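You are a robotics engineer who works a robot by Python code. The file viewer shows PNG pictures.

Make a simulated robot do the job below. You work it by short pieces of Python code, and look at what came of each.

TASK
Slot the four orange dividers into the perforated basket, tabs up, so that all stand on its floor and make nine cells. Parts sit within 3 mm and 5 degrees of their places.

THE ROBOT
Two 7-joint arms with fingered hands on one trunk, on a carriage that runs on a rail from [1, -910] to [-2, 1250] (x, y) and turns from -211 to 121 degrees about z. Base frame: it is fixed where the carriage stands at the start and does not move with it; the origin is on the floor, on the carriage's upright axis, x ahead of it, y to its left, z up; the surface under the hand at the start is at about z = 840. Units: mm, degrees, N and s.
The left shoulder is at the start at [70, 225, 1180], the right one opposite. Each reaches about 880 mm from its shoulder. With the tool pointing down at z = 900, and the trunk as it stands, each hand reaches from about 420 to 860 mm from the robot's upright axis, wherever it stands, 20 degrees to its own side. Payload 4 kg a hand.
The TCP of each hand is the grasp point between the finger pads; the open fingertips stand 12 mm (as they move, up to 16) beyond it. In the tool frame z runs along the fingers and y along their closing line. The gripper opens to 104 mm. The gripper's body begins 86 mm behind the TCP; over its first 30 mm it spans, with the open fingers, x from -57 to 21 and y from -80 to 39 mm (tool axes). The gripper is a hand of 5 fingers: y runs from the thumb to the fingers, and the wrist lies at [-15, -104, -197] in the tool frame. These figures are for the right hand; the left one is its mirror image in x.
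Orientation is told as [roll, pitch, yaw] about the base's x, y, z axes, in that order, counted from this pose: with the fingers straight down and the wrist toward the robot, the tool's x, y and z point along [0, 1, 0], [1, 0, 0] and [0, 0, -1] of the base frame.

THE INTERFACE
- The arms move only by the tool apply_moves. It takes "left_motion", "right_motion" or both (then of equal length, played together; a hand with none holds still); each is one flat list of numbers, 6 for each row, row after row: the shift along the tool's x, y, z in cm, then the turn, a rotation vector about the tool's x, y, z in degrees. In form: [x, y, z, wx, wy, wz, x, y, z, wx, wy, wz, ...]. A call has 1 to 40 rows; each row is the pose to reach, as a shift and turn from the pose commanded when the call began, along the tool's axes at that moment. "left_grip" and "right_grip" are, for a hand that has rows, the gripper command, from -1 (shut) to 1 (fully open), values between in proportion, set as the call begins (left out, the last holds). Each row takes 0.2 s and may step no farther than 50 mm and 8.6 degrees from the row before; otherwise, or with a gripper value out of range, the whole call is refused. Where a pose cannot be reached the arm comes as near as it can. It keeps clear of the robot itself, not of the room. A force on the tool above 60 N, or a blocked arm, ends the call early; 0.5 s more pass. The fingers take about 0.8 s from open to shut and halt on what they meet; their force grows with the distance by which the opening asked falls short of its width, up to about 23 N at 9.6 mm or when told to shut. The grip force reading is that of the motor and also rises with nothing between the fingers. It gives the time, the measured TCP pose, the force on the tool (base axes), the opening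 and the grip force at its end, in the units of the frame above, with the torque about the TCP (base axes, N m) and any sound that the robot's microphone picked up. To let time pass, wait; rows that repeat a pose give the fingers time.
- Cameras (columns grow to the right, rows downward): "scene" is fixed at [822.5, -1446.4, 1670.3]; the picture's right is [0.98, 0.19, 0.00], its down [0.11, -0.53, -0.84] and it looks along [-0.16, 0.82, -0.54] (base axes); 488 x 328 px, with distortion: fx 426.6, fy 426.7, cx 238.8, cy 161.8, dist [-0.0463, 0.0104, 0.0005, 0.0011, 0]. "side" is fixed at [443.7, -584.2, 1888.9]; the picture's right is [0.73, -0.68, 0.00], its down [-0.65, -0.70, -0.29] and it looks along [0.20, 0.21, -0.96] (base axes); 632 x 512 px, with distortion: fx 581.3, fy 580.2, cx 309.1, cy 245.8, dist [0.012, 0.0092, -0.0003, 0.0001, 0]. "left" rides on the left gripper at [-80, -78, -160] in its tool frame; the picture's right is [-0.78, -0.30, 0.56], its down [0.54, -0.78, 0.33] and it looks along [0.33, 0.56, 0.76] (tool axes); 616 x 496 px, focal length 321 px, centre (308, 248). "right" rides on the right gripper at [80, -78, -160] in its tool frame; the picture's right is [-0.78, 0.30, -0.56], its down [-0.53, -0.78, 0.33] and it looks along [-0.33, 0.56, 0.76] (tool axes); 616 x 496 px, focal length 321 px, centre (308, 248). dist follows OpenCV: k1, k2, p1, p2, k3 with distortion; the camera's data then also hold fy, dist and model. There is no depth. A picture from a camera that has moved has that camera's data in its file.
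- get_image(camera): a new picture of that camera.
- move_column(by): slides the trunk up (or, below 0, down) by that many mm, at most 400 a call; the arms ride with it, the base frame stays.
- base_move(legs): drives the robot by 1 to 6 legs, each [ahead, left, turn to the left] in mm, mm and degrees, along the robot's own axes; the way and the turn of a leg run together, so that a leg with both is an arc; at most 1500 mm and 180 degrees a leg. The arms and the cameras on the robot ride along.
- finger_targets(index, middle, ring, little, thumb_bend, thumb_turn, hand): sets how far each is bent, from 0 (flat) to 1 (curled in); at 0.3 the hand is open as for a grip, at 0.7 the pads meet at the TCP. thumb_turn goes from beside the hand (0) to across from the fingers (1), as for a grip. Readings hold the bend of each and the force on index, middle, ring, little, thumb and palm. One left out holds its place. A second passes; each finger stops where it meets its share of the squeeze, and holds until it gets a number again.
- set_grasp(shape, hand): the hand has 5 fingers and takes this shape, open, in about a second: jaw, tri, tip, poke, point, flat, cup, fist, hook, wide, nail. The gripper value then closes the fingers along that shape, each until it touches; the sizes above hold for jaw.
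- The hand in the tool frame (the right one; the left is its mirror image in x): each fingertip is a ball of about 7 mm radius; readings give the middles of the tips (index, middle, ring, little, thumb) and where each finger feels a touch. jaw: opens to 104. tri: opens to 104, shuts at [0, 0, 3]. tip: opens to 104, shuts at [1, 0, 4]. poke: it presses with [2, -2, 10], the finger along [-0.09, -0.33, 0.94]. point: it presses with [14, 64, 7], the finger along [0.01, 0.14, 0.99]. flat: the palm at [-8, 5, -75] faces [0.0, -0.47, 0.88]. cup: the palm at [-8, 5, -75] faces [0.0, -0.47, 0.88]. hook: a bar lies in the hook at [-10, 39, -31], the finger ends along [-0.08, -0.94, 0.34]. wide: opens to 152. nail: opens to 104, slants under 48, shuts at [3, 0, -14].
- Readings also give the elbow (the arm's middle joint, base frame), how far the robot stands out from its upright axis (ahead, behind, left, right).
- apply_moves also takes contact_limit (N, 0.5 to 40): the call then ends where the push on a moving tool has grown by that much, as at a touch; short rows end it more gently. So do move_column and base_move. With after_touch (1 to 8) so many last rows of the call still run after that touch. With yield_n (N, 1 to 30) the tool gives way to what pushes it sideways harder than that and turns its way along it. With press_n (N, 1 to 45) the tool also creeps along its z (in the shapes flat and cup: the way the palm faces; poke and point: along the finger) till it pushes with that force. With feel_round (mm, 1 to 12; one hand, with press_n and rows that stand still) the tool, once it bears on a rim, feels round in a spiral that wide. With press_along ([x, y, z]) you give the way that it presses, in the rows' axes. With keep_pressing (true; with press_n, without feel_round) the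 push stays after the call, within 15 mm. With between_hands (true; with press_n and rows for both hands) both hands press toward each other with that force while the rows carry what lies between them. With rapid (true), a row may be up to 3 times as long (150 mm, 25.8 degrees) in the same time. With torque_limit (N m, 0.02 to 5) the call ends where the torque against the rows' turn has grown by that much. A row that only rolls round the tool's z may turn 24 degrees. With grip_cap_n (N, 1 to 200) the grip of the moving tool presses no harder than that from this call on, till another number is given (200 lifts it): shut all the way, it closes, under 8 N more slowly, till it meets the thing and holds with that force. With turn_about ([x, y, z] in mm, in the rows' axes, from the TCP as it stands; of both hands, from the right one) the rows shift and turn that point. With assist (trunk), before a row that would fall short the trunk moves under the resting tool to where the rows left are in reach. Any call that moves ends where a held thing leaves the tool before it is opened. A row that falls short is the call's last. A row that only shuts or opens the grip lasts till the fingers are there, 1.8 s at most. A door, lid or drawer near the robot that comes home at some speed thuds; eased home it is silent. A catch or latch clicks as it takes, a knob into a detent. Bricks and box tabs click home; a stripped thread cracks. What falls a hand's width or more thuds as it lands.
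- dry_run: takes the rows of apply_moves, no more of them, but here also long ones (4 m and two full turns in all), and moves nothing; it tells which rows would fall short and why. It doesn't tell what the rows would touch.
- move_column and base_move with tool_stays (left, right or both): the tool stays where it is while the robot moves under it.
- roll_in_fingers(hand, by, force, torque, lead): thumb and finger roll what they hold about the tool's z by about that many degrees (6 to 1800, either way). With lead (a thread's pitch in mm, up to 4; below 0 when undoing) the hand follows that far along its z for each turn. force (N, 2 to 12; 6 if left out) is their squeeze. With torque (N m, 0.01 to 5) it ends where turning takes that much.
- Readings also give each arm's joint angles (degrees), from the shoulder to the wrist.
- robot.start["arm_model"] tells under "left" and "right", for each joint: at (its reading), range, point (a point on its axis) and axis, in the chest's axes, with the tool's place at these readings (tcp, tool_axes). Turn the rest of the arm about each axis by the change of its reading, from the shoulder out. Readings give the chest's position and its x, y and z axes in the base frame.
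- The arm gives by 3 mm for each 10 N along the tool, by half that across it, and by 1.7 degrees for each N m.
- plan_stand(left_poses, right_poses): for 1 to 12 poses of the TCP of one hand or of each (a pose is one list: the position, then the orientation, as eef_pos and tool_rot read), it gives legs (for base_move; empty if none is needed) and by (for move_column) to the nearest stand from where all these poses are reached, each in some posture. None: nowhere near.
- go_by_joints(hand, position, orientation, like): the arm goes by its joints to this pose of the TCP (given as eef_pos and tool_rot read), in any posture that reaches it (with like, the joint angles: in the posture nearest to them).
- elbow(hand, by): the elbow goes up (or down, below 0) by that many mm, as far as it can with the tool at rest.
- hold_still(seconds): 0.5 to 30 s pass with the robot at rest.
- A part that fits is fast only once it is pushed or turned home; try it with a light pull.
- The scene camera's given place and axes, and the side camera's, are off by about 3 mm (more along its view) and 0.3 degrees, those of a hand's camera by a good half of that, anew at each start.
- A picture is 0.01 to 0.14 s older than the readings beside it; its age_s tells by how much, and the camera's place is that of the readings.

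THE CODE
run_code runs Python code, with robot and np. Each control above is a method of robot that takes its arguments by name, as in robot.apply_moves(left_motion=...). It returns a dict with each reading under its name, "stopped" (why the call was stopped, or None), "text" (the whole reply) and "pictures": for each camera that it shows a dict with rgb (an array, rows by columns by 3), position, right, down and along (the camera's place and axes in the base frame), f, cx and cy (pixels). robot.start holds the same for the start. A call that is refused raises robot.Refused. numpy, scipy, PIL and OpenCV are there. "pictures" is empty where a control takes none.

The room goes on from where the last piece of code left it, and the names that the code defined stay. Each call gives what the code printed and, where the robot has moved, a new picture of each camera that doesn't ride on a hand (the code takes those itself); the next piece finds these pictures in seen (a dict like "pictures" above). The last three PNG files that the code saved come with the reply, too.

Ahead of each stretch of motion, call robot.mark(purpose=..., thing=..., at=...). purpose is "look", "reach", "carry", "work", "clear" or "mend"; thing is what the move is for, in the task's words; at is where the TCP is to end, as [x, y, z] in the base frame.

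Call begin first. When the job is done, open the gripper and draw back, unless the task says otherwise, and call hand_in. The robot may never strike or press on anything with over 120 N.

Request:
begin()

```text
The code runs in /workdir/runs/start0.
time_s: 0.0
left_eef_pos: [625.8, -27.6, 1154.8]
left_tool_rot: [0.1, 0.0, 0.1]
left_force: [0.9, -0.6, 1.2]
left_moment: [-0.05, -0.01, 0.0]
left_grip_width: 103.6
left_grasp_force: 0.0
left_shape: jaw
left_bend: [0.3, 0.3, 0.3, 0.3, 0.3, 0.97]
left_finger forces: [0.0, 0.1, 0.0, 0.1, 0.1, 0.0]
left_fingertips: [[-6.5, 58.3, 3.2], [11.3, 58.8, 4.3], [27.7, 59.8, -0.2], [43.3, 57.3, -17.9], [-0.4, -58.4, 2.1]]
left_joint angles: [80.8, -2.2, -42.4, 78.1, 28.7, -111.8, 46.0]
left_elbow: [406.7, 198.5, 1140.4]
right_eef_pos: [410.9, -455.5, 1144.6]
right_tool_rot: [0.0, 0.0, 0.2]
right_force: [-0.4, -0.7, 0.1]
right_moment: [0.0, -0.02, 0.0]
right_grip_width: 103.8
right_grasp_force: 0.1
right_shape: jaw
right_bend: [0.3, 0.3, 0.3, 0.3, 0.3, 0.97]
right_finger forces: [0.0, 0.0, 0.0, 0.0, 0.1, 0.0]
right_fingertips: [[6.1, 57.7, 2.6], [-12.1, 58.7, 3.4], [-28.0, 58.9, -0.2], [-42.9, 57.0, -19.0], [0.3, -58.9, 1.7]]
right_joint angles: [15.0, 74.1, 30.3, 117.4, 80.2, -103.3, 19.1]
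right_elbow: [106.0, -555.6, 1102.6]
trunk travel left (down, up): [-675.0, 265.0]
robot x, y, heading: [-2.7, 3.5, -0.1]
stands out: [700.0, 228.0, 1471.0, 1130.0]
chest position: [-0.0, -0.8, 1180.3]
chest axes: [[1.0, 0.0, 0.0], [0.0, 1.0, 0.0], [0.0, 0.0, 1.0]]
at 0 s; pictures: scene, side
```

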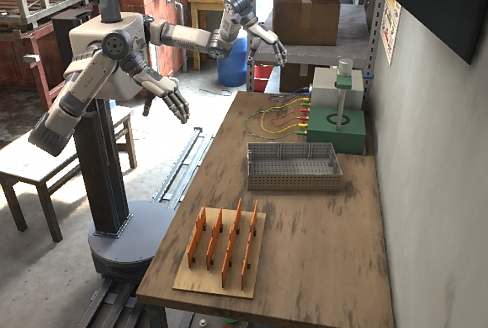

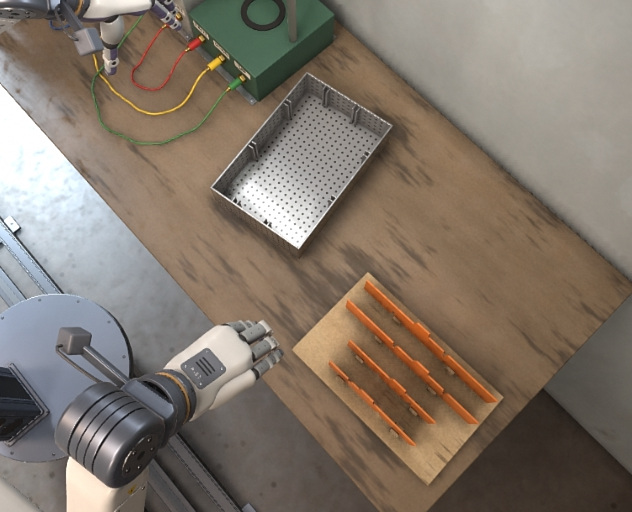

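```python
from PIL import Image
import cv2, json
print(robot.start.keys())
print(json.dumps(robot.start['arm_model'],default=str))
P=robot.start['pictures']
for k,v in P.items():
    print(k,{a:b for a,b in v.items() if a!='rgb'})
def up(img,box,s,name):
    x0,y0,x1,y1=box
    c=cv2.resize(img[y0:y1,x0:x1],None,fx=s,fy=s,interpolation=cv2.INTER_CUBIC)
    Image.fromarray(c).save(name)
up(P['side']['rgb'],(190,55,410,275),5,'a.png')
up(P['side']['rgb'],(280,260,520,500),5,'b.png')
up(P['scene']['rgb'],(160,130,360,310),6,'c.png')
```

```text
dict_keys(['stopped', 'text', 'time_s', 'left_eef_pos', 'left_tool_rot', 'left_force', 'left_moment', 'left_grip_width', 'left_grasp_force', 'left_shape', 'left_bend', 'left_finger forces', 'left_fingertips', 'left_joint angles', 'left_elbow', 'right_eef_pos', 'right_tool_rot', 'right_force', 'right_moment', 'right_grip_width', 'right_grasp_force', 'right_shape', 'right_bend', 'right_finger forces', 'right_fingertips', 'right_joint angles', 'right_elbow', 'trunk travel left (down, up)', 'robot x, y, heading', 'stands out', 'chest position', 'chest axes', 'pictures', 'arm_model'])
{"left": {"at": [80.79, -2.2, -42.41, 78.14, 28.7, -111.77, 45.96], "range": [[-66.0, 170.0], [-23.0, 147.0], [-147.0, 147.0], [2.0, 144.0], [-164.0, 164.0], [-115.0, 115.0], [-172.0, 172.0]], "point": [[70.0, 155.0, 0.0], [70.0, 225.0, 0.0], [170.6, 221.1, -16.3], [407.2, 198.4, -39.7], [456.1, 132.1, 24.3], [520.0, -13.1, 173.2], [553.0, -13.1, 129.3]], "axis": [[0.0, -1.0, 0.0], [0.16, 0.0, 0.9871], [-0.9864, 0.0385, 0.1599], [-0.1359, -0.7378, -0.6612], [-0.2933, 0.6675, -0.6845], [-0.5737, -0.6956, -0.4325], [-0.6014, -0.0007, 0.7989]], "slides": [false, false, false, false, false, false, false], "tcp": [624.3, -28.0, -24.1], "tool_axes": [[-0.0009, 1.0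, 0.0002], [1.0, 0.0009, -0.0005], [-0.0005, 0.0002, -1.0]]}, "right": {"at": [15.04, 74.13, 30.35, 117.37, 80.2, -103.29, 19.14], "range": [[-66.0, 170.0], [-23.0, 147.0], [-147.0, 147.0], [2.0, 144.0], [-164.0, 164.0], [-115.0, 115.0], [-172.0, 172.0]], "point": [[70.0, -155.0, 0.0], [70.0, -225.0, 0.0], [77.2, -323.1, -26.9], [108.2, -554.8, -75.9], [177.0, -540.4, 1.2], [306.6, -470.9, 161.6], [339.7, -470.9, 117.7]], "axis": [[0.0, -1.0, 0.0], [-0.9658, 0.0, -0.2595], [0.071, -0.9619, -0.2641], [-0.7033, -0.236, 0.6706], [0.5955, 0.3196, 0.7371], [0.2628, -0.9445, 0.1971], [0.602, 0.0008, -0.7985]], "slides": [false, false, false, false, false, false, false], "tcp": [411.0, -455.7, -35.6], "tool_axes": [[-0.0011, 1.0, 0.0002], [1.0, 0.0011, 0.0002], [0.0002, 0.0002, -1.0]]}}
scene {'position': array([  822.5, -1446.4,  1670.3]), 'right': array([0.9809, 0.1947, 0.    ]), 'down': array([ 0.1059, -0.5333, -0.8393]), 'along': array([-0.1634,  0.8232, -0.5437]), 'f': 426.6, 'cx': 238.8, 'cy': 161.8, 'fy': 426.7, 'dist': array([-0.0463,  0.0104,  0.0005,  0.0011,  0.    ]), 'model': 'radial', 'age_s': 0.098}
right {'position': array([ 334.6, -375.9, 1303.7]), 'right': array([ 0.2963, -0.7768,  0.5556]), 'down': array([-0.7764, -0.5347, -0.3335]), 'along': array([ 0.5562, -0.3326, -0.7616]), 'f': 321.0, 'cx': 308.0, 'cy': 248.0, 'age_s': 0.018}
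left {'position': array([ 545.9, -106.9, 1314.5]), 'right': array([-0.2959, -0.7751, -0.5583]), 'down': array([-0.7771,  0.5351, -0.3311]), 'along': array([ 0.5555,  0.3359, -0.7608]), 'f': 321.0, 'cx': 308.0, 'cy': 248.0, 'age_s': 0.031}
side {'position': array([ 443.7, -584.2, 1888.9]), 'right': array([ 0.7332, -0.68  ,  0.    ]), 'down': array([-0.6502, -0.701 , -0.293 ]), 'along': array([ 0.1993,  0.2148, -0.9561]), 'f': 581.3, 'cx': 309.1, 'cy': 245.8, 'fy': 580.2, 'dist': array([ 0.012 ,  0.0092, -0.0003,  0.0001,  0.    ]), 'model': 'radial', 'age_s': 0.051}
at 0 s; pictures: a.png, b.png, c.png
```

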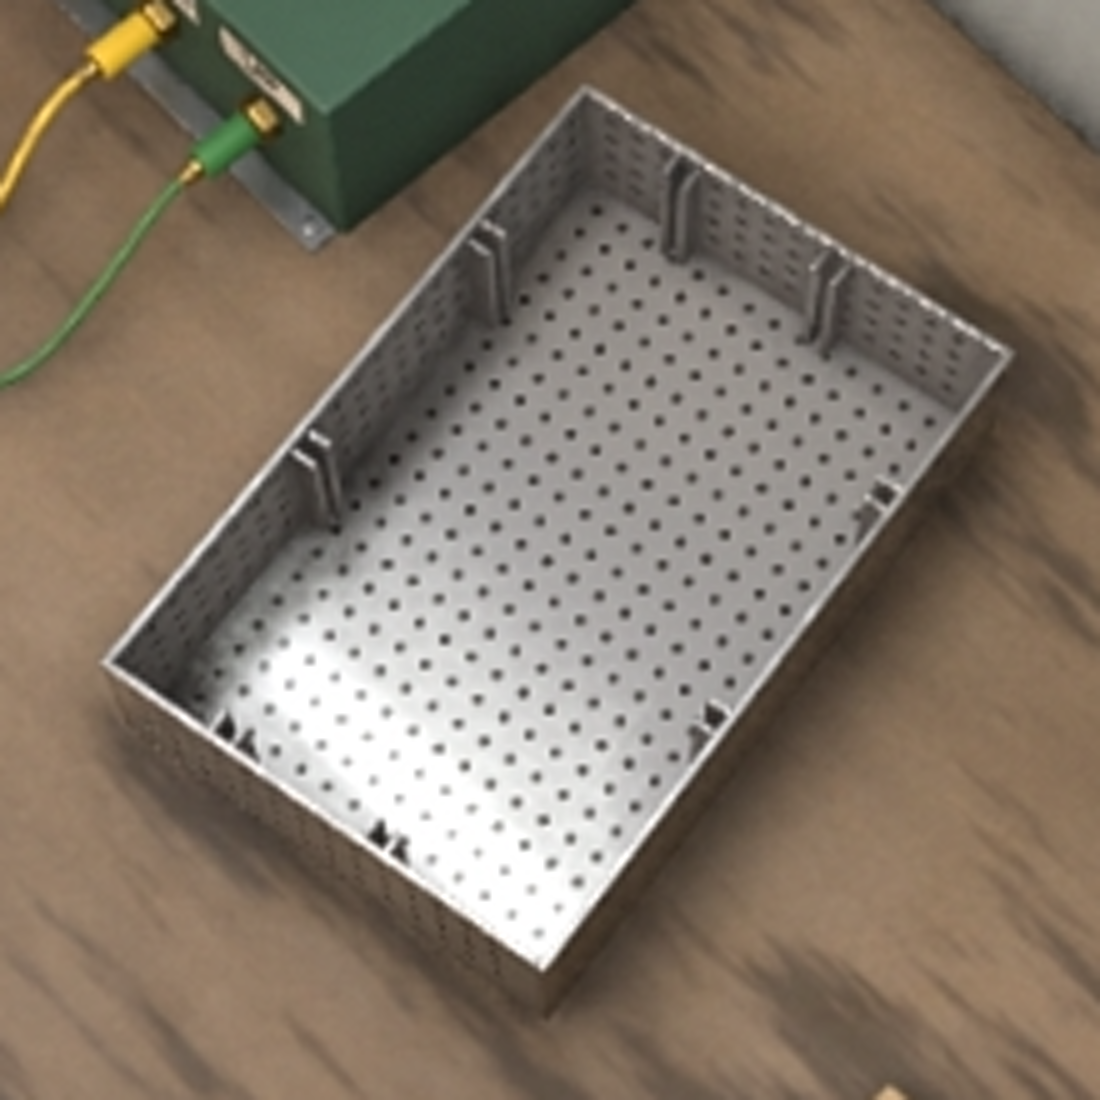

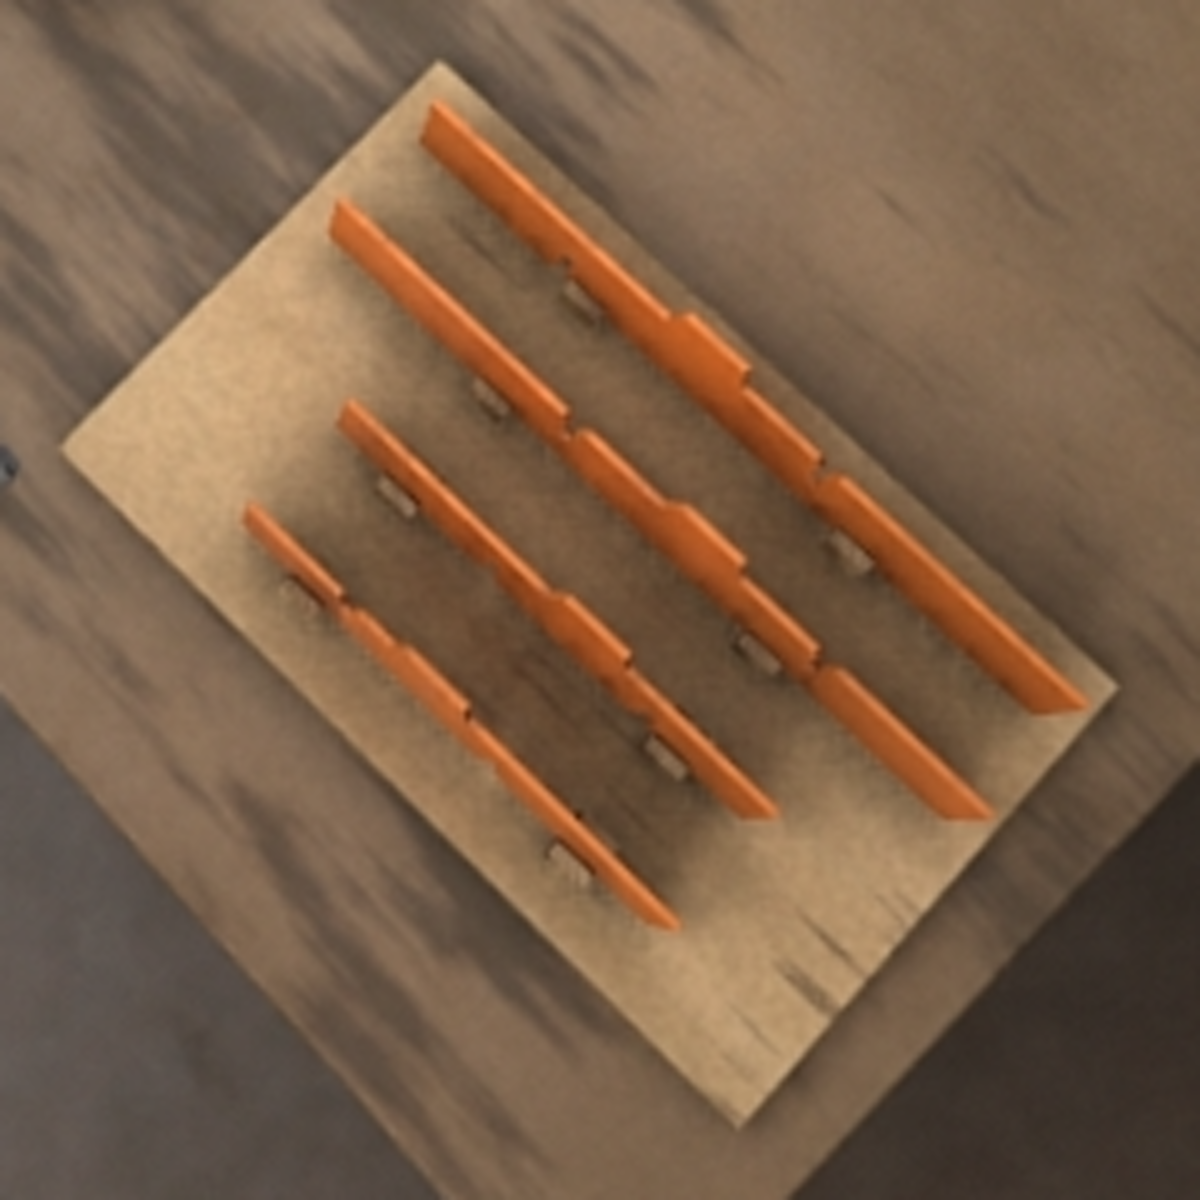

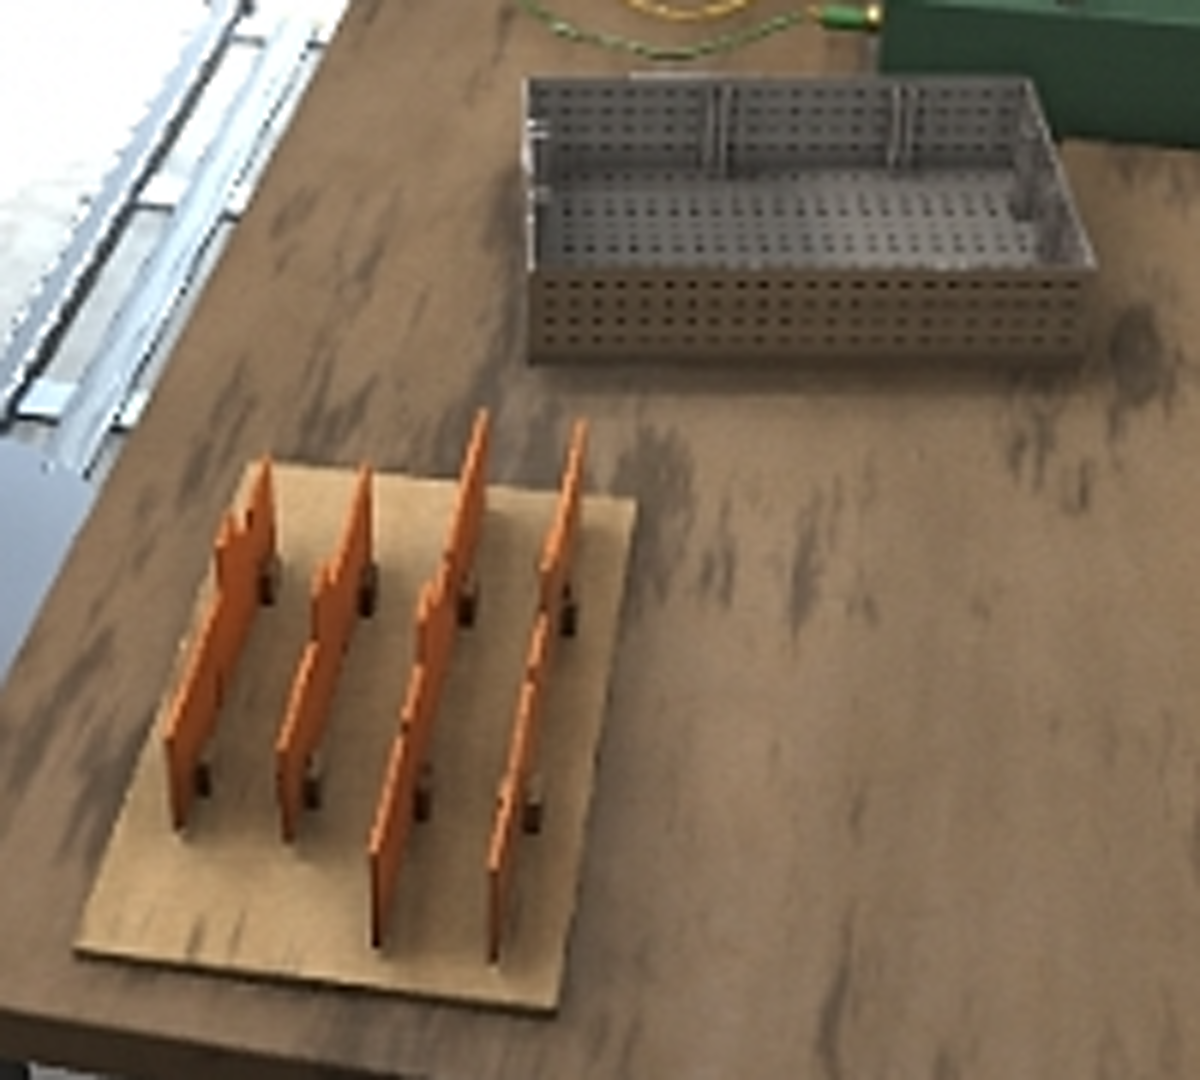

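```python
up(P['right']['rgb'],(0,0,616,496),2,'a.png')
up(P['left']['rgb'],(0,0,616,496),2,'b.png')
r=robot.get_image(camera='right'); print(r.keys()); print(r['text'])
```

```text
dict_keys(['stopped', 'text', 'taken', 'pictures'])
taken
at 0 s; pictures: a.png, b.png
```

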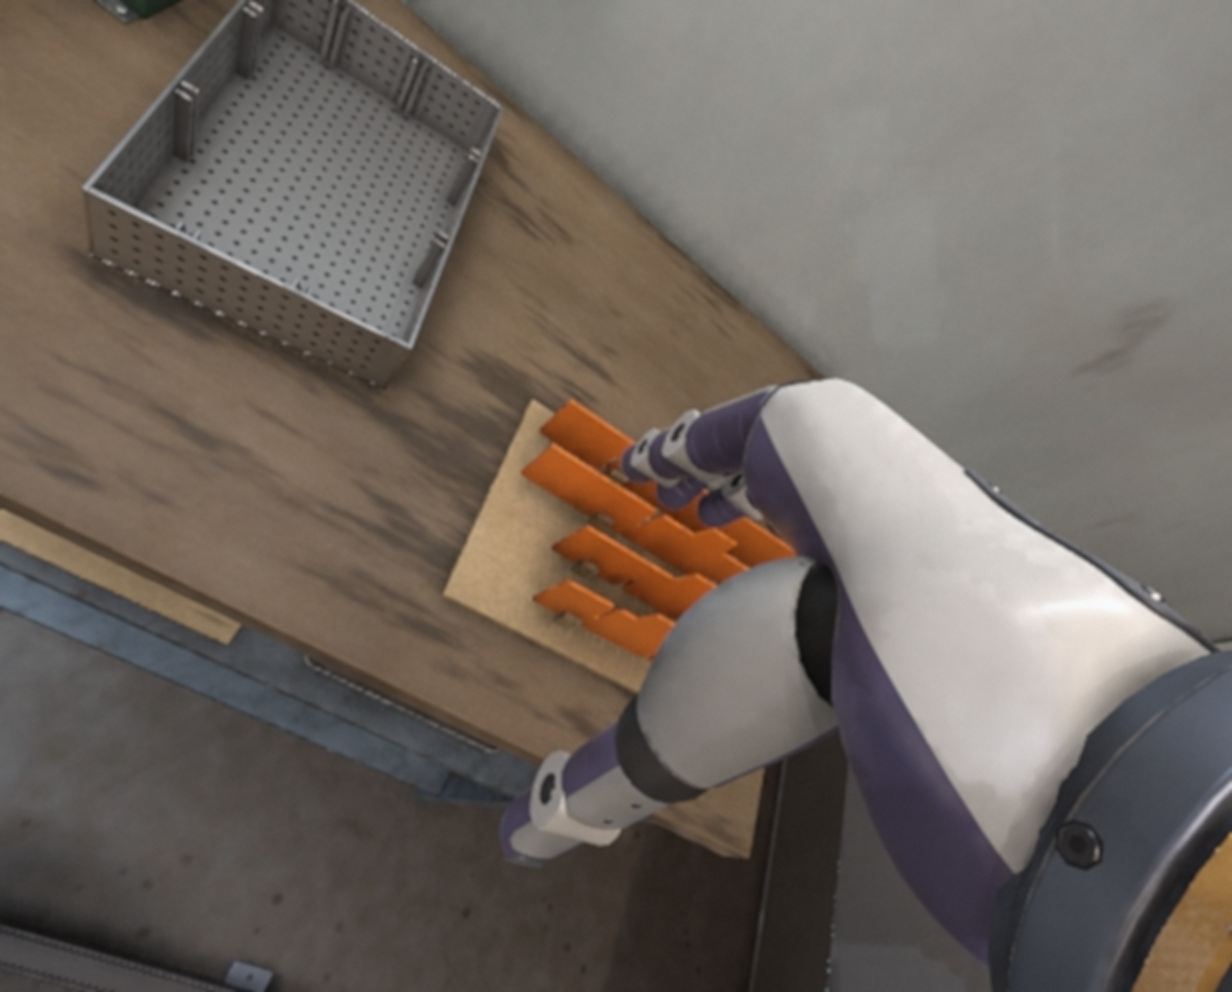

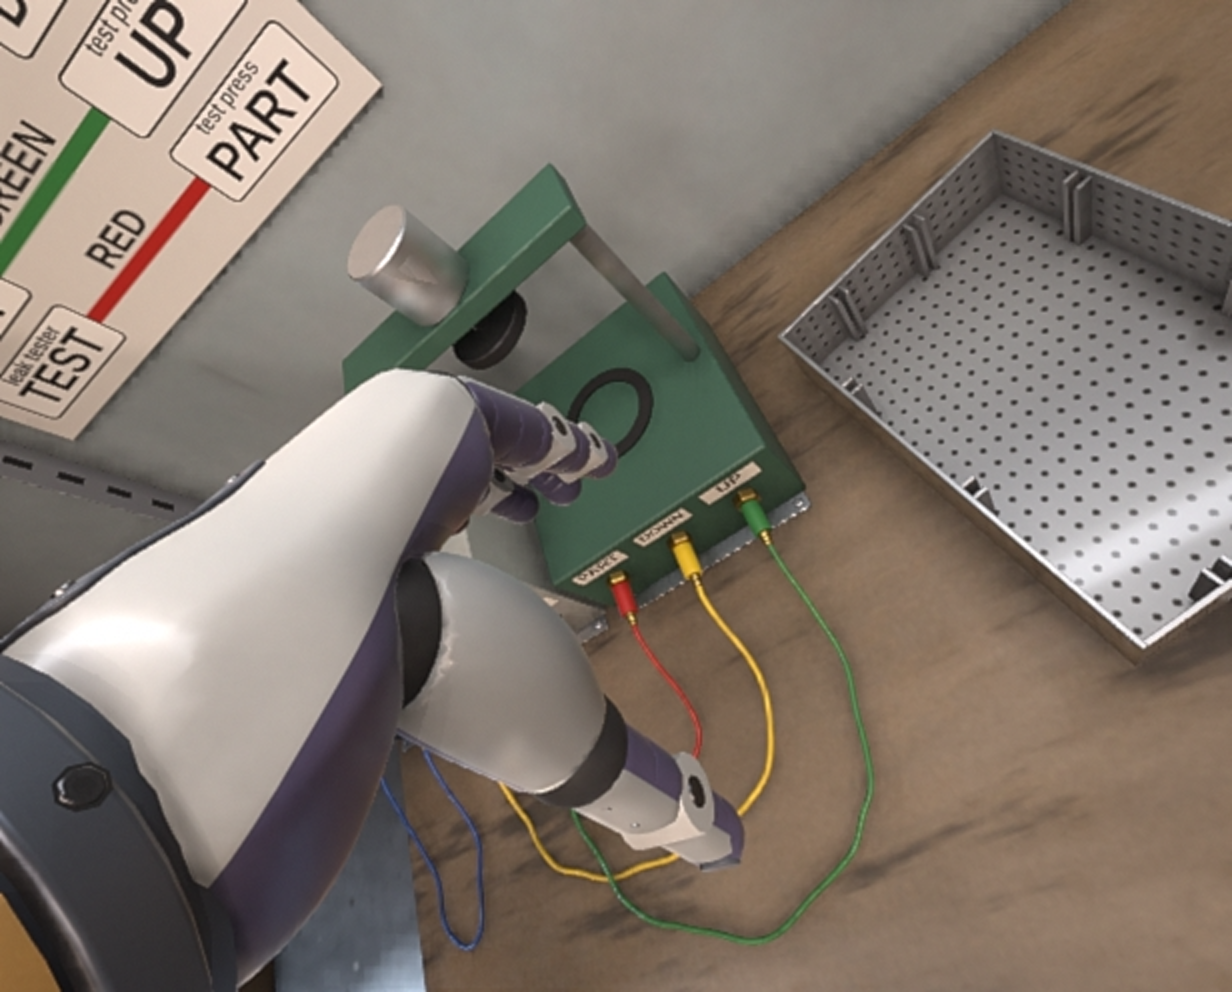

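```python
from scipy.spatial.transform import Rotation as Rot
from scipy.optimize import least_squares
def grab(cam,n=8):
    acc=None
    for i in range(n):
        p=robot.get_image(camera=cam)['pictures'][cam]
        a=p['rgb'].astype(float)
        acc=a if acc is None else acc+a
    p=dict(p); p['f32']=acc/n; p['rgb']=np.clip(acc/n+.5,0,255).astype(np.uint8)
    return p
S0={c:grab(c) for c in ['side','scene','left','right']}
for c in S0: print(c,np.abs(S0[c]['f32']-P[c]['rgb']).mean())
def camR(p):
    R=np.array([p['right'],p['down'],p['along']],float)
    U,_,Vt=np.linalg.svd(R); return U@Vt
def proj(p,X):
    X=np.atleast_2d(np.array(X,float))
    c=(X-p['position'])@camR(p).T
    x=c[:,0]/c[:,2]; y=c[:,1]/c[:,2]
    if 'dist' in p:
        k1,k2,p1,p2,k3=p['dist']; r2=x*x+y*y
        rad=1+k1*r2+k2*r2**2+k3*r2**3
        x,y=x*rad+2*p1*x*y+p2*(r2+2*x*x), y*rad+p1*(r2+2*y*y)+2*p2*x*y
    return np.stack([p['cx']+p['f']*x,p['cy']+p.get('fy',p['f'])*y],1)
def ray(p,uv):
    K=np.array([[p['f'],0,p['cx']],[0,p.get('fy',p['f']),p['cy']],[0,0,1.]])
    n=cv2.undistortPoints(np.array([[uv]],float),K,np.array(p.get('dist',np.zeros(5)),float))[0,0]
    d=camR(p).T@np.array([n[0],n[1],1]); return d/np.linalg.norm(d)
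def onz(p,uv,z):
    d=ray(p,uv); return p['position']+d*(z-p['position'][2])/d[2]
def tri(obs):
    A=np.zeros((3,3));b=np.zeros(3)
    for p,uv in obs:
        d=ray(p,uv);M=np.eye(3)-np.outer(d,d);A+=M;b+=M@p['position']
    X=np.linalg.solve(A,b)
    return X,[np.round(proj(p,X)[0]-uv,1) for p,uv in obs]
def cz(u,v,box,s): return np.array([box[0]+(u+.5)/s-.5,box[1]+(v+.5)/s-.5])
sd,sc,L0,R0=S0['side'],S0['scene'],S0['left'],S0['right']
A=lambda u,v:cz(u,v,(190,55),5); B=lambda u,v:cz(u,v,(280,260),5); C=lambda u,v:cz(u,v,(160,130),6); H=lambda u,v:cz(u,v,(0,0),2)
np.set_printoptions(precision=1,suppress=True)
print('NL',tri([(sd,A(106,662)),(sc,C(526,78)),(R0,H(86,187)),(L0,H(1143,649))]))
print('NR',tri([(sd,A(543,968)),(sc,C(531,270)),(R0,H(409,347))]))
print('FR',tri([(sd,A(1012,353)),(sc,C(1096,269)),(R0,H(500,107)),(L0,H(994,133))]))
print('FL',tri([(sd,A(587,89)),(sc,C(1029,79)),(L0,H(780,336))]))
print('NRb',tri([(sd,A(547,1018)),(sc,C(531,361)),(R0,H(383,388))]))
for n,a,b in [('L2+',(436,103),(582,421)),('L2-',(1087,706),(494,868)),('L1+',(340,200),(483,409)),('L1-',(993,816),(375,853)),('SB+',(350,401),(366,464)),('SB-',(779,815),(283,751)),('SA+',(251,505),(266,456)),('SA-',(681,927),(171,741))]:
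    print(n,tri([(sd,B(*a)),(sc,C(*b))]))
for n,a,b in [('b1',(440,62),(636,499)),('b2',(1118,686),(556,1003)),('b3',(738,1125),(75,946)),('b4',(63,449),(249,463))]:
    print(n,tri([(sd,B(*a)),(sc,C(*b))]))
up(sd['rgb'],(320,270,430,380),10,'a.png')
up(sd['rgb'],(380,320,510,450),9,'b.png')
up(R0['rgb'],(250,190,410,340),7,'c.png')
```

```text
side 0.6650306927000923
scene 0.674010343779155
left 7.389079355624214
right 6.709141339591189
NL (array([ 592.6, -160.5,  905. ]), [array([0.2, 1.1]), array([-1.4,  0.1]), array([-1.8, -1.3]), array([-5.7, -5.3])])
NR (array([ 633.3, -354. ,  903.2]), [array([ 1. , -0.1]), array([-0.7,  0.3]), array([-0.8, -1.4])])
FR (array([ 924.6, -296.6,  904.3]), [array([0.2, 1.3]), array([-1. ,  0.2]), array([0.7, 0.2]), array([-4. , -0.3])])
FL (array([ 887. , -102.4,  903.9]), [array([0.8, 0.5]), array([-0.8,  0.3]), array([-2.1, -0.6])])
NRb (array([ 632.7, -353.7,  841.8]), [array([ 0.4, -0.5]), array([-1.1,  0.6]), array([-0. , -1.9])])
L2+ (array([ 681.2, -476.7,  904.6]), [array([ 0.4, -0.8]), array([-0.5,  0.1])])
L2- (array([ 693.7, -765.5,  907.3]), [array([ 0.2, -0.6]), array([-0.4,  0.1])])
L1+ (array([ 632.7, -478.9,  906.3]), [array([ 0.4, -0.9]), array([-0.5,  0.1])])
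L1- (array([ 646.1, -767.6,  907.8]), [array([ 0.3, -0.9]), array([-0.6,  0.1])])
SB+ (array([ 586.9, -530.9,  906.3]), [array([ 0.3, -0.7]), array([-0.4,  0.1])])
SB- (array([ 596.1, -720.6,  907.2]), [array([ 0.4, -1. ]), array([-0.7,  0.1])])
SA+ (array([ 538.7, -533.3,  905.5]), [array([ 0.3, -0.7]), array([-0.4,  0.1])])
SA- (array([ 548.5, -723.1,  905.8]), [array([ 0.4, -1.2]), array([-0.8,  0.1])])
b1 (array([ 707.2, -460.3,  846.6]), [array([ 0.4, -0.7]), array([-0.5,  0.1])])
b2 (array([ 721.3, -778.8,  850. ]), [array([ 0.3, -0.7]), array([-0.5,  0.1])])
b3 (array([ 523.4, -787.4,  847.9]), [array([ 0.3, -1. ]), array([-0.7,  0.1])])
b4 (array([ 509.4, -470.4,  846.5]), [array([ 0.4, -0.9]), array([-0.6,  0.1])])
at 0 s; pictures: a.png, b.png, c.png
```

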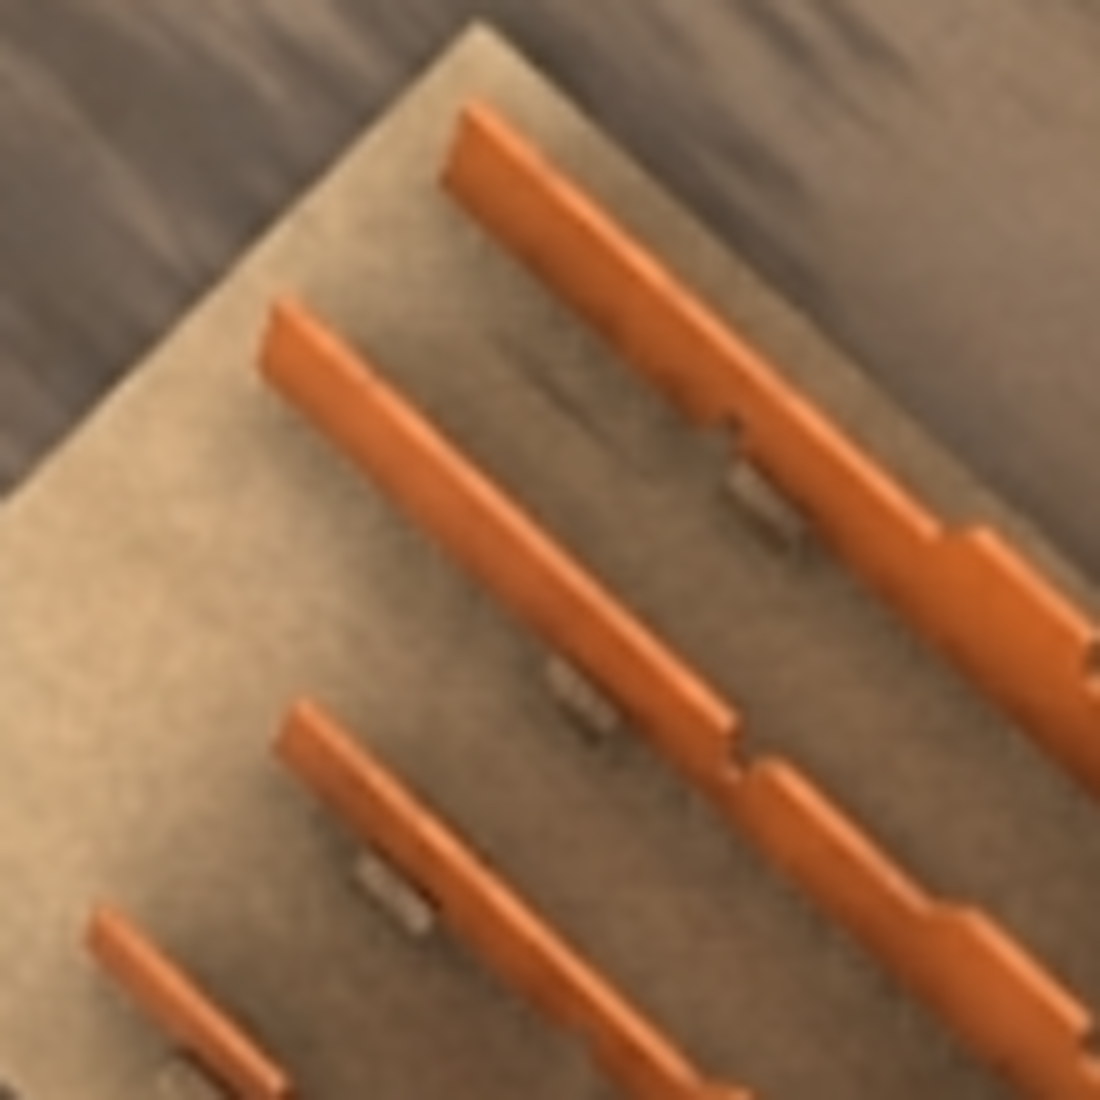

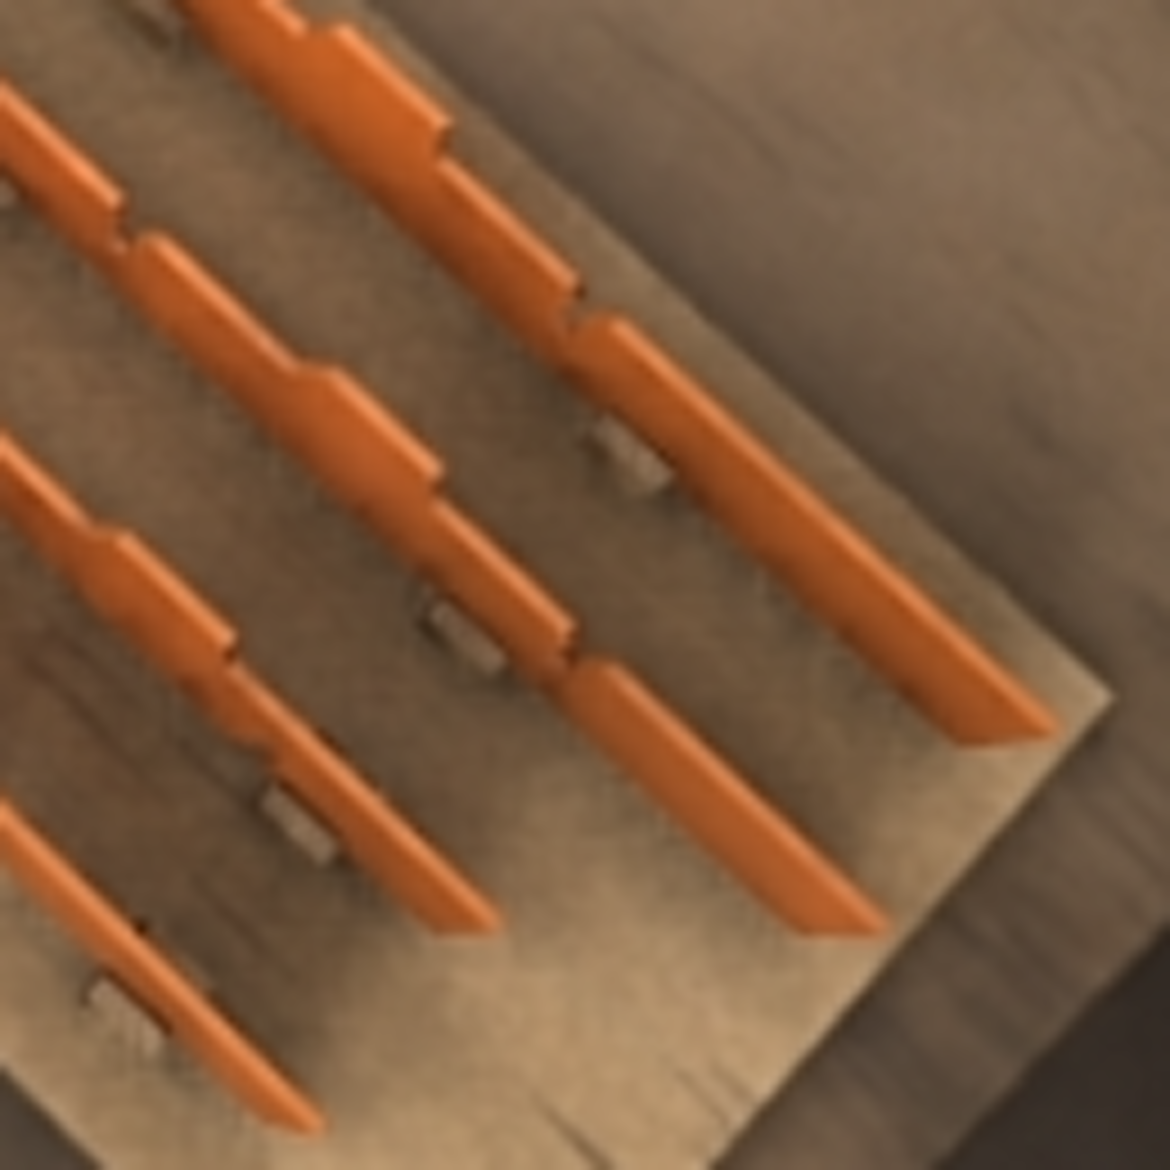

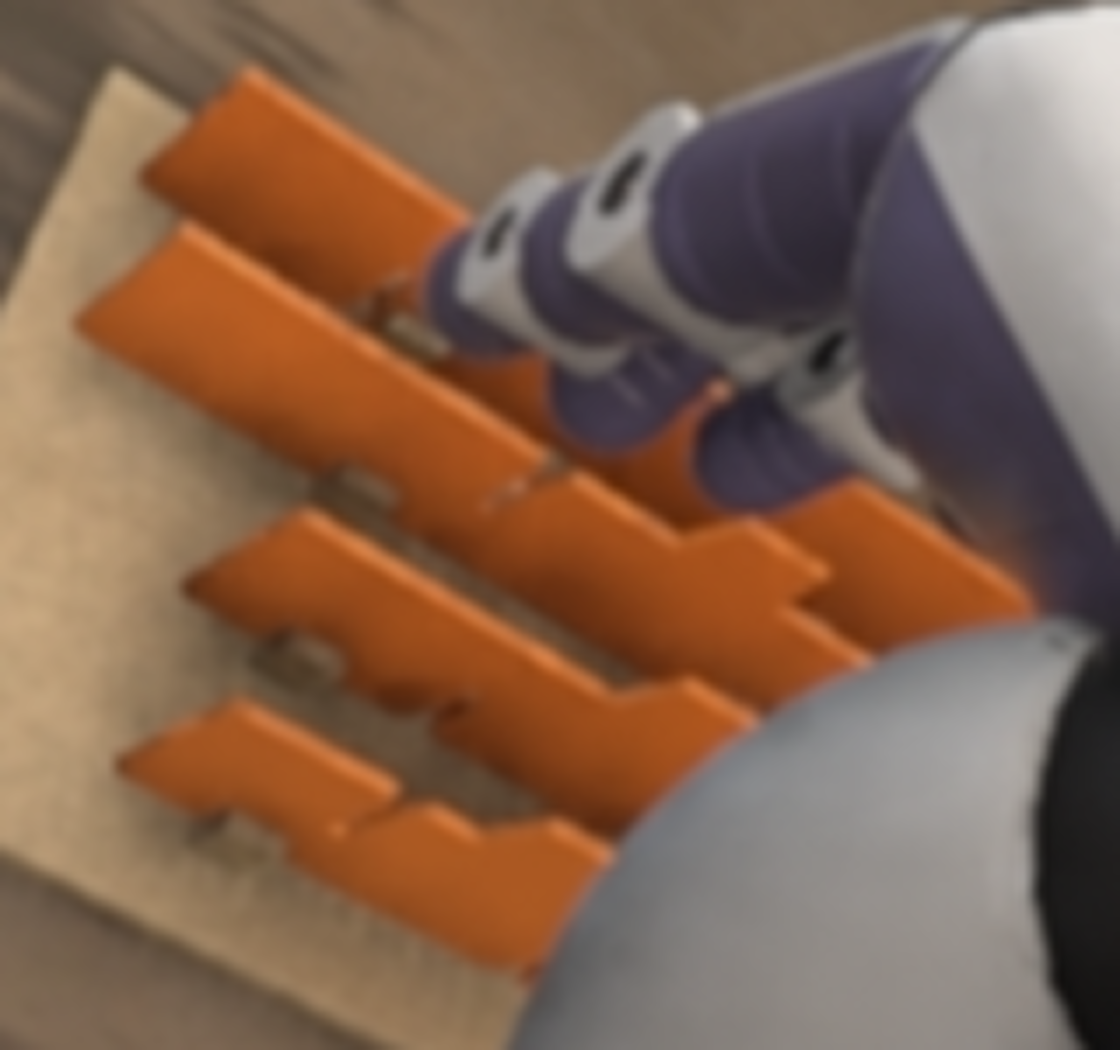

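```python
for c in ['left','right']:
    print(c,S0[c]['position'],P[c]['position'],S0[c]['along']*1000,P[c]['along']*1000,S0[c]['rgb'].mean(),P[c]['rgb'].mean())
def onplane(p,uv,P0,n):
    d=ray(p,uv); return p['position']+d*((P0-p['position'])@n)/(d@n)
zt=906
ends={'L2':((436,103),(1087,706)),'L1':((340,200),(993,816)),'SB':((350,401),(779,815)),'SA':((251,505),(681,927))}
feat={'L2':[(690,314),(748,370),(821,459),(841,479),(668,318),(748,390),(565,262)],'L1':[(681,505),(744,561),(568,414),(588,432),(817,653),(836,671),(665,505),(740,578)],'SB':[(566,594),(629,659),(549,595),(631,670),(492,570),(643,712)],'SA':[(407,646),(468,708),(342,596),(356,610),(490,762)]}
for k,(a,b) in ends.items():
    a=onz(sd,B(*a),zt);b=onz(sd,B(*b),zt);u=(a-b)/np.linalg.norm(a-b);n=np.cross(u,[0,0,1]);m=(a+b)/2
    print(k,'mid',m,'len',np.linalg.norm(a-b),'yaw',np.degrees(np.arctan2(-u[0],u[1])))
    for f in feat[k]:
        X=onz(sd,B(*f),zt);Y=onplane(sd,B(*f),m,n)
        print('   ',f,'at top',(X-m)@u,'| on plane',(Y-m)@u,Y[2])
zr=904
cs=[onz(sd,A(*q),zr) for q in [(106,662),(543,968),(1012,353),(587,89)]]
print(cs); bc=np.mean(cs,0); ex=(cs[2]+cs[3]-cs[0]-cs[1]);print(np.linalg.norm(ex)/2); ex/=np.linalg.norm(ex); ey=np.cross([0,0,1],ex)
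print(bc,np.degrees(np.arctan2(ex[1],ex[0])),(cs[0]+cs[3]-cs[1]-cs[2])@ey/2)
for q in [(481,245),(494,228),(302,456),(316,437),(885,492),(714,714),(228,727),(380,833),(680,172),(829,268)]:
    X=onz(sd,A(*q),zr)-bc; print(q,X@ex,X@ey)
up(L0['rgb'],(380,50,616,350),5,'a.png')
up(R0['rgb'],(30,0,270,210),5,'b.png')
```

```text
left [ 545.9 -106.9 1314.5] [ 545.9 -106.9 1314.5] [ 555.5  335.9 -760.8] [ 555.5  335.9 -760.8] 111.83744850579528 119.15836649909231
right [ 334.6 -375.9 1303.7] [ 334.6 -375.9 1303.7] [ 556.2 -332.6 -761.6] [ 556.2 -332.6 -761.6] 110.04059750733138 103.32544773774613
L2 mid [ 686.3 -621.7  906. ] len 288.98381813703224 yaw 2.6998942771879597
    (690, 314) at top 32.80151160178222 | on plane 33.209703906420785 930.8830713051046
    (748, 370) at top 6.2532359650944525 | on plane 7.22937489467948 928.484133579239
    (821, 459) at top -30.727350410655827 | on plane -30.671000066305766 906.6953525566109
    (841, 479) at top -39.797624394832404 | on plane -39.87245999266975 905.1709491656227
    (668, 318) at top 37.22301401736407 | on plane 37.22238848512991 905.9474607236774
    (748, 390) at top 1.8218972556972208 | on plane 1.9243006832819554 908.13683256921
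    (565, 262) at top 75.06625507582888 | on plane 76.22286925921365 862.5111128966666
L1 mid [ 638.1 -624.   906. ] len 289.32640157541533 yaw 2.74863179810993
    (681, 505) at top -7.464875345844944 | on plane -6.279512393655498 926.6233047984875
    (744, 561) at top -34.44701194909826 | on plane -32.35601188186355 930.6207327511935
    (568, 414) at top 39.613784232403724 | on plane 39.626915092985605 907.3707741528641
    (588, 432) at top 30.793277719667916 | on plane 30.83904749649647 908.4669587421048
    (817, 653) at top -70.9599187771108 | on plane -71.42260025555245 902.2099074752085
    (836, 671) at top -79.12273534314481 | on plane -79.62842896091686 902.1214280683122
    (665, 505) at top -3.6626858802315554 | on plane -3.5559662224680983 907.9907216136211
    (740, 578) at top -37.124156973832065 | on plane -37.198013649259096 905.1573888527292
SB mid [ 590.2 -626.4  906. ] len 190.2482442661861 yaw 2.671413620216796
    (566, 594) at top 0.6317549069837624 | on plane 1.8399469847309138 930.5495651077441
    (629, 659) at top -28.07180815380788 | on plane -26.670911584317544 923.8646294202988
    (549, 595) at top 4.415663991990497 | on plane 4.267590870297335 902.73593661413
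    (631, 670) at top -30.86947130022736 | on plane -30.58815388369931 909.4617858947535
    (492, 570) at top 23.30079078105515 | on plane 21.85341115302521 850.652944682645
    (643, 712) at top -42.507891864868675 | on plane -46.96386003483525 858.1401762459577
SA mid [ 542.1 -628.8  906. ] len 190.1552526800028 yaw 2.785594903212026
    (407, 646) at top 26.807392169950628 | on plane 27.44945625962443 934.0089329860857
    (468, 708) at top -0.8208498404068938 | on plane 0.3528682445108975 928.9994455942257
    (342, 596) at top 53.07560265196761 | on plane 53.09157887872796 901.7975707665437
    (356, 610) at top 46.68294615849407 | on plane 46.66986610701805 901.1594950253219
    (490, 762) at top -17.380728091874712 | on plane -21.206791430815635 849.635251790527
[array([ 593.8, -158.2,  904. ]), array([ 631.8, -353.1,  904. ]), array([ 926.4, -294.3,  904. ]), array([ 886.6, -100.6,  904. ])]
299.38803122473234
[ 759.7 -226.5  904. ] 11.194194380385648 198.14048121026102
(481, 245) 69.60607724493792 91.2898281458386
(494, 228) 78.45287282216053 91.65308764567794
(302, 456) -41.35961461907027 92.2045015803309
(316, 437) -32.043584513360294 92.76829543542824
(885, 492) 74.41259872297208 -92.62205077277639
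(714, 714) -35.526959255919444 -92.42764100795753
(228, 727) -143.3123495608991 47.46848783546111
(380, 833) -143.4487538343017 -21.903431693386768
(680, 172) 140.2776598519072 48.12545913582482
(829, 268) 139.63878795131944 -22.199472265251945
at 0 s; pictures: a.png, b.png
```

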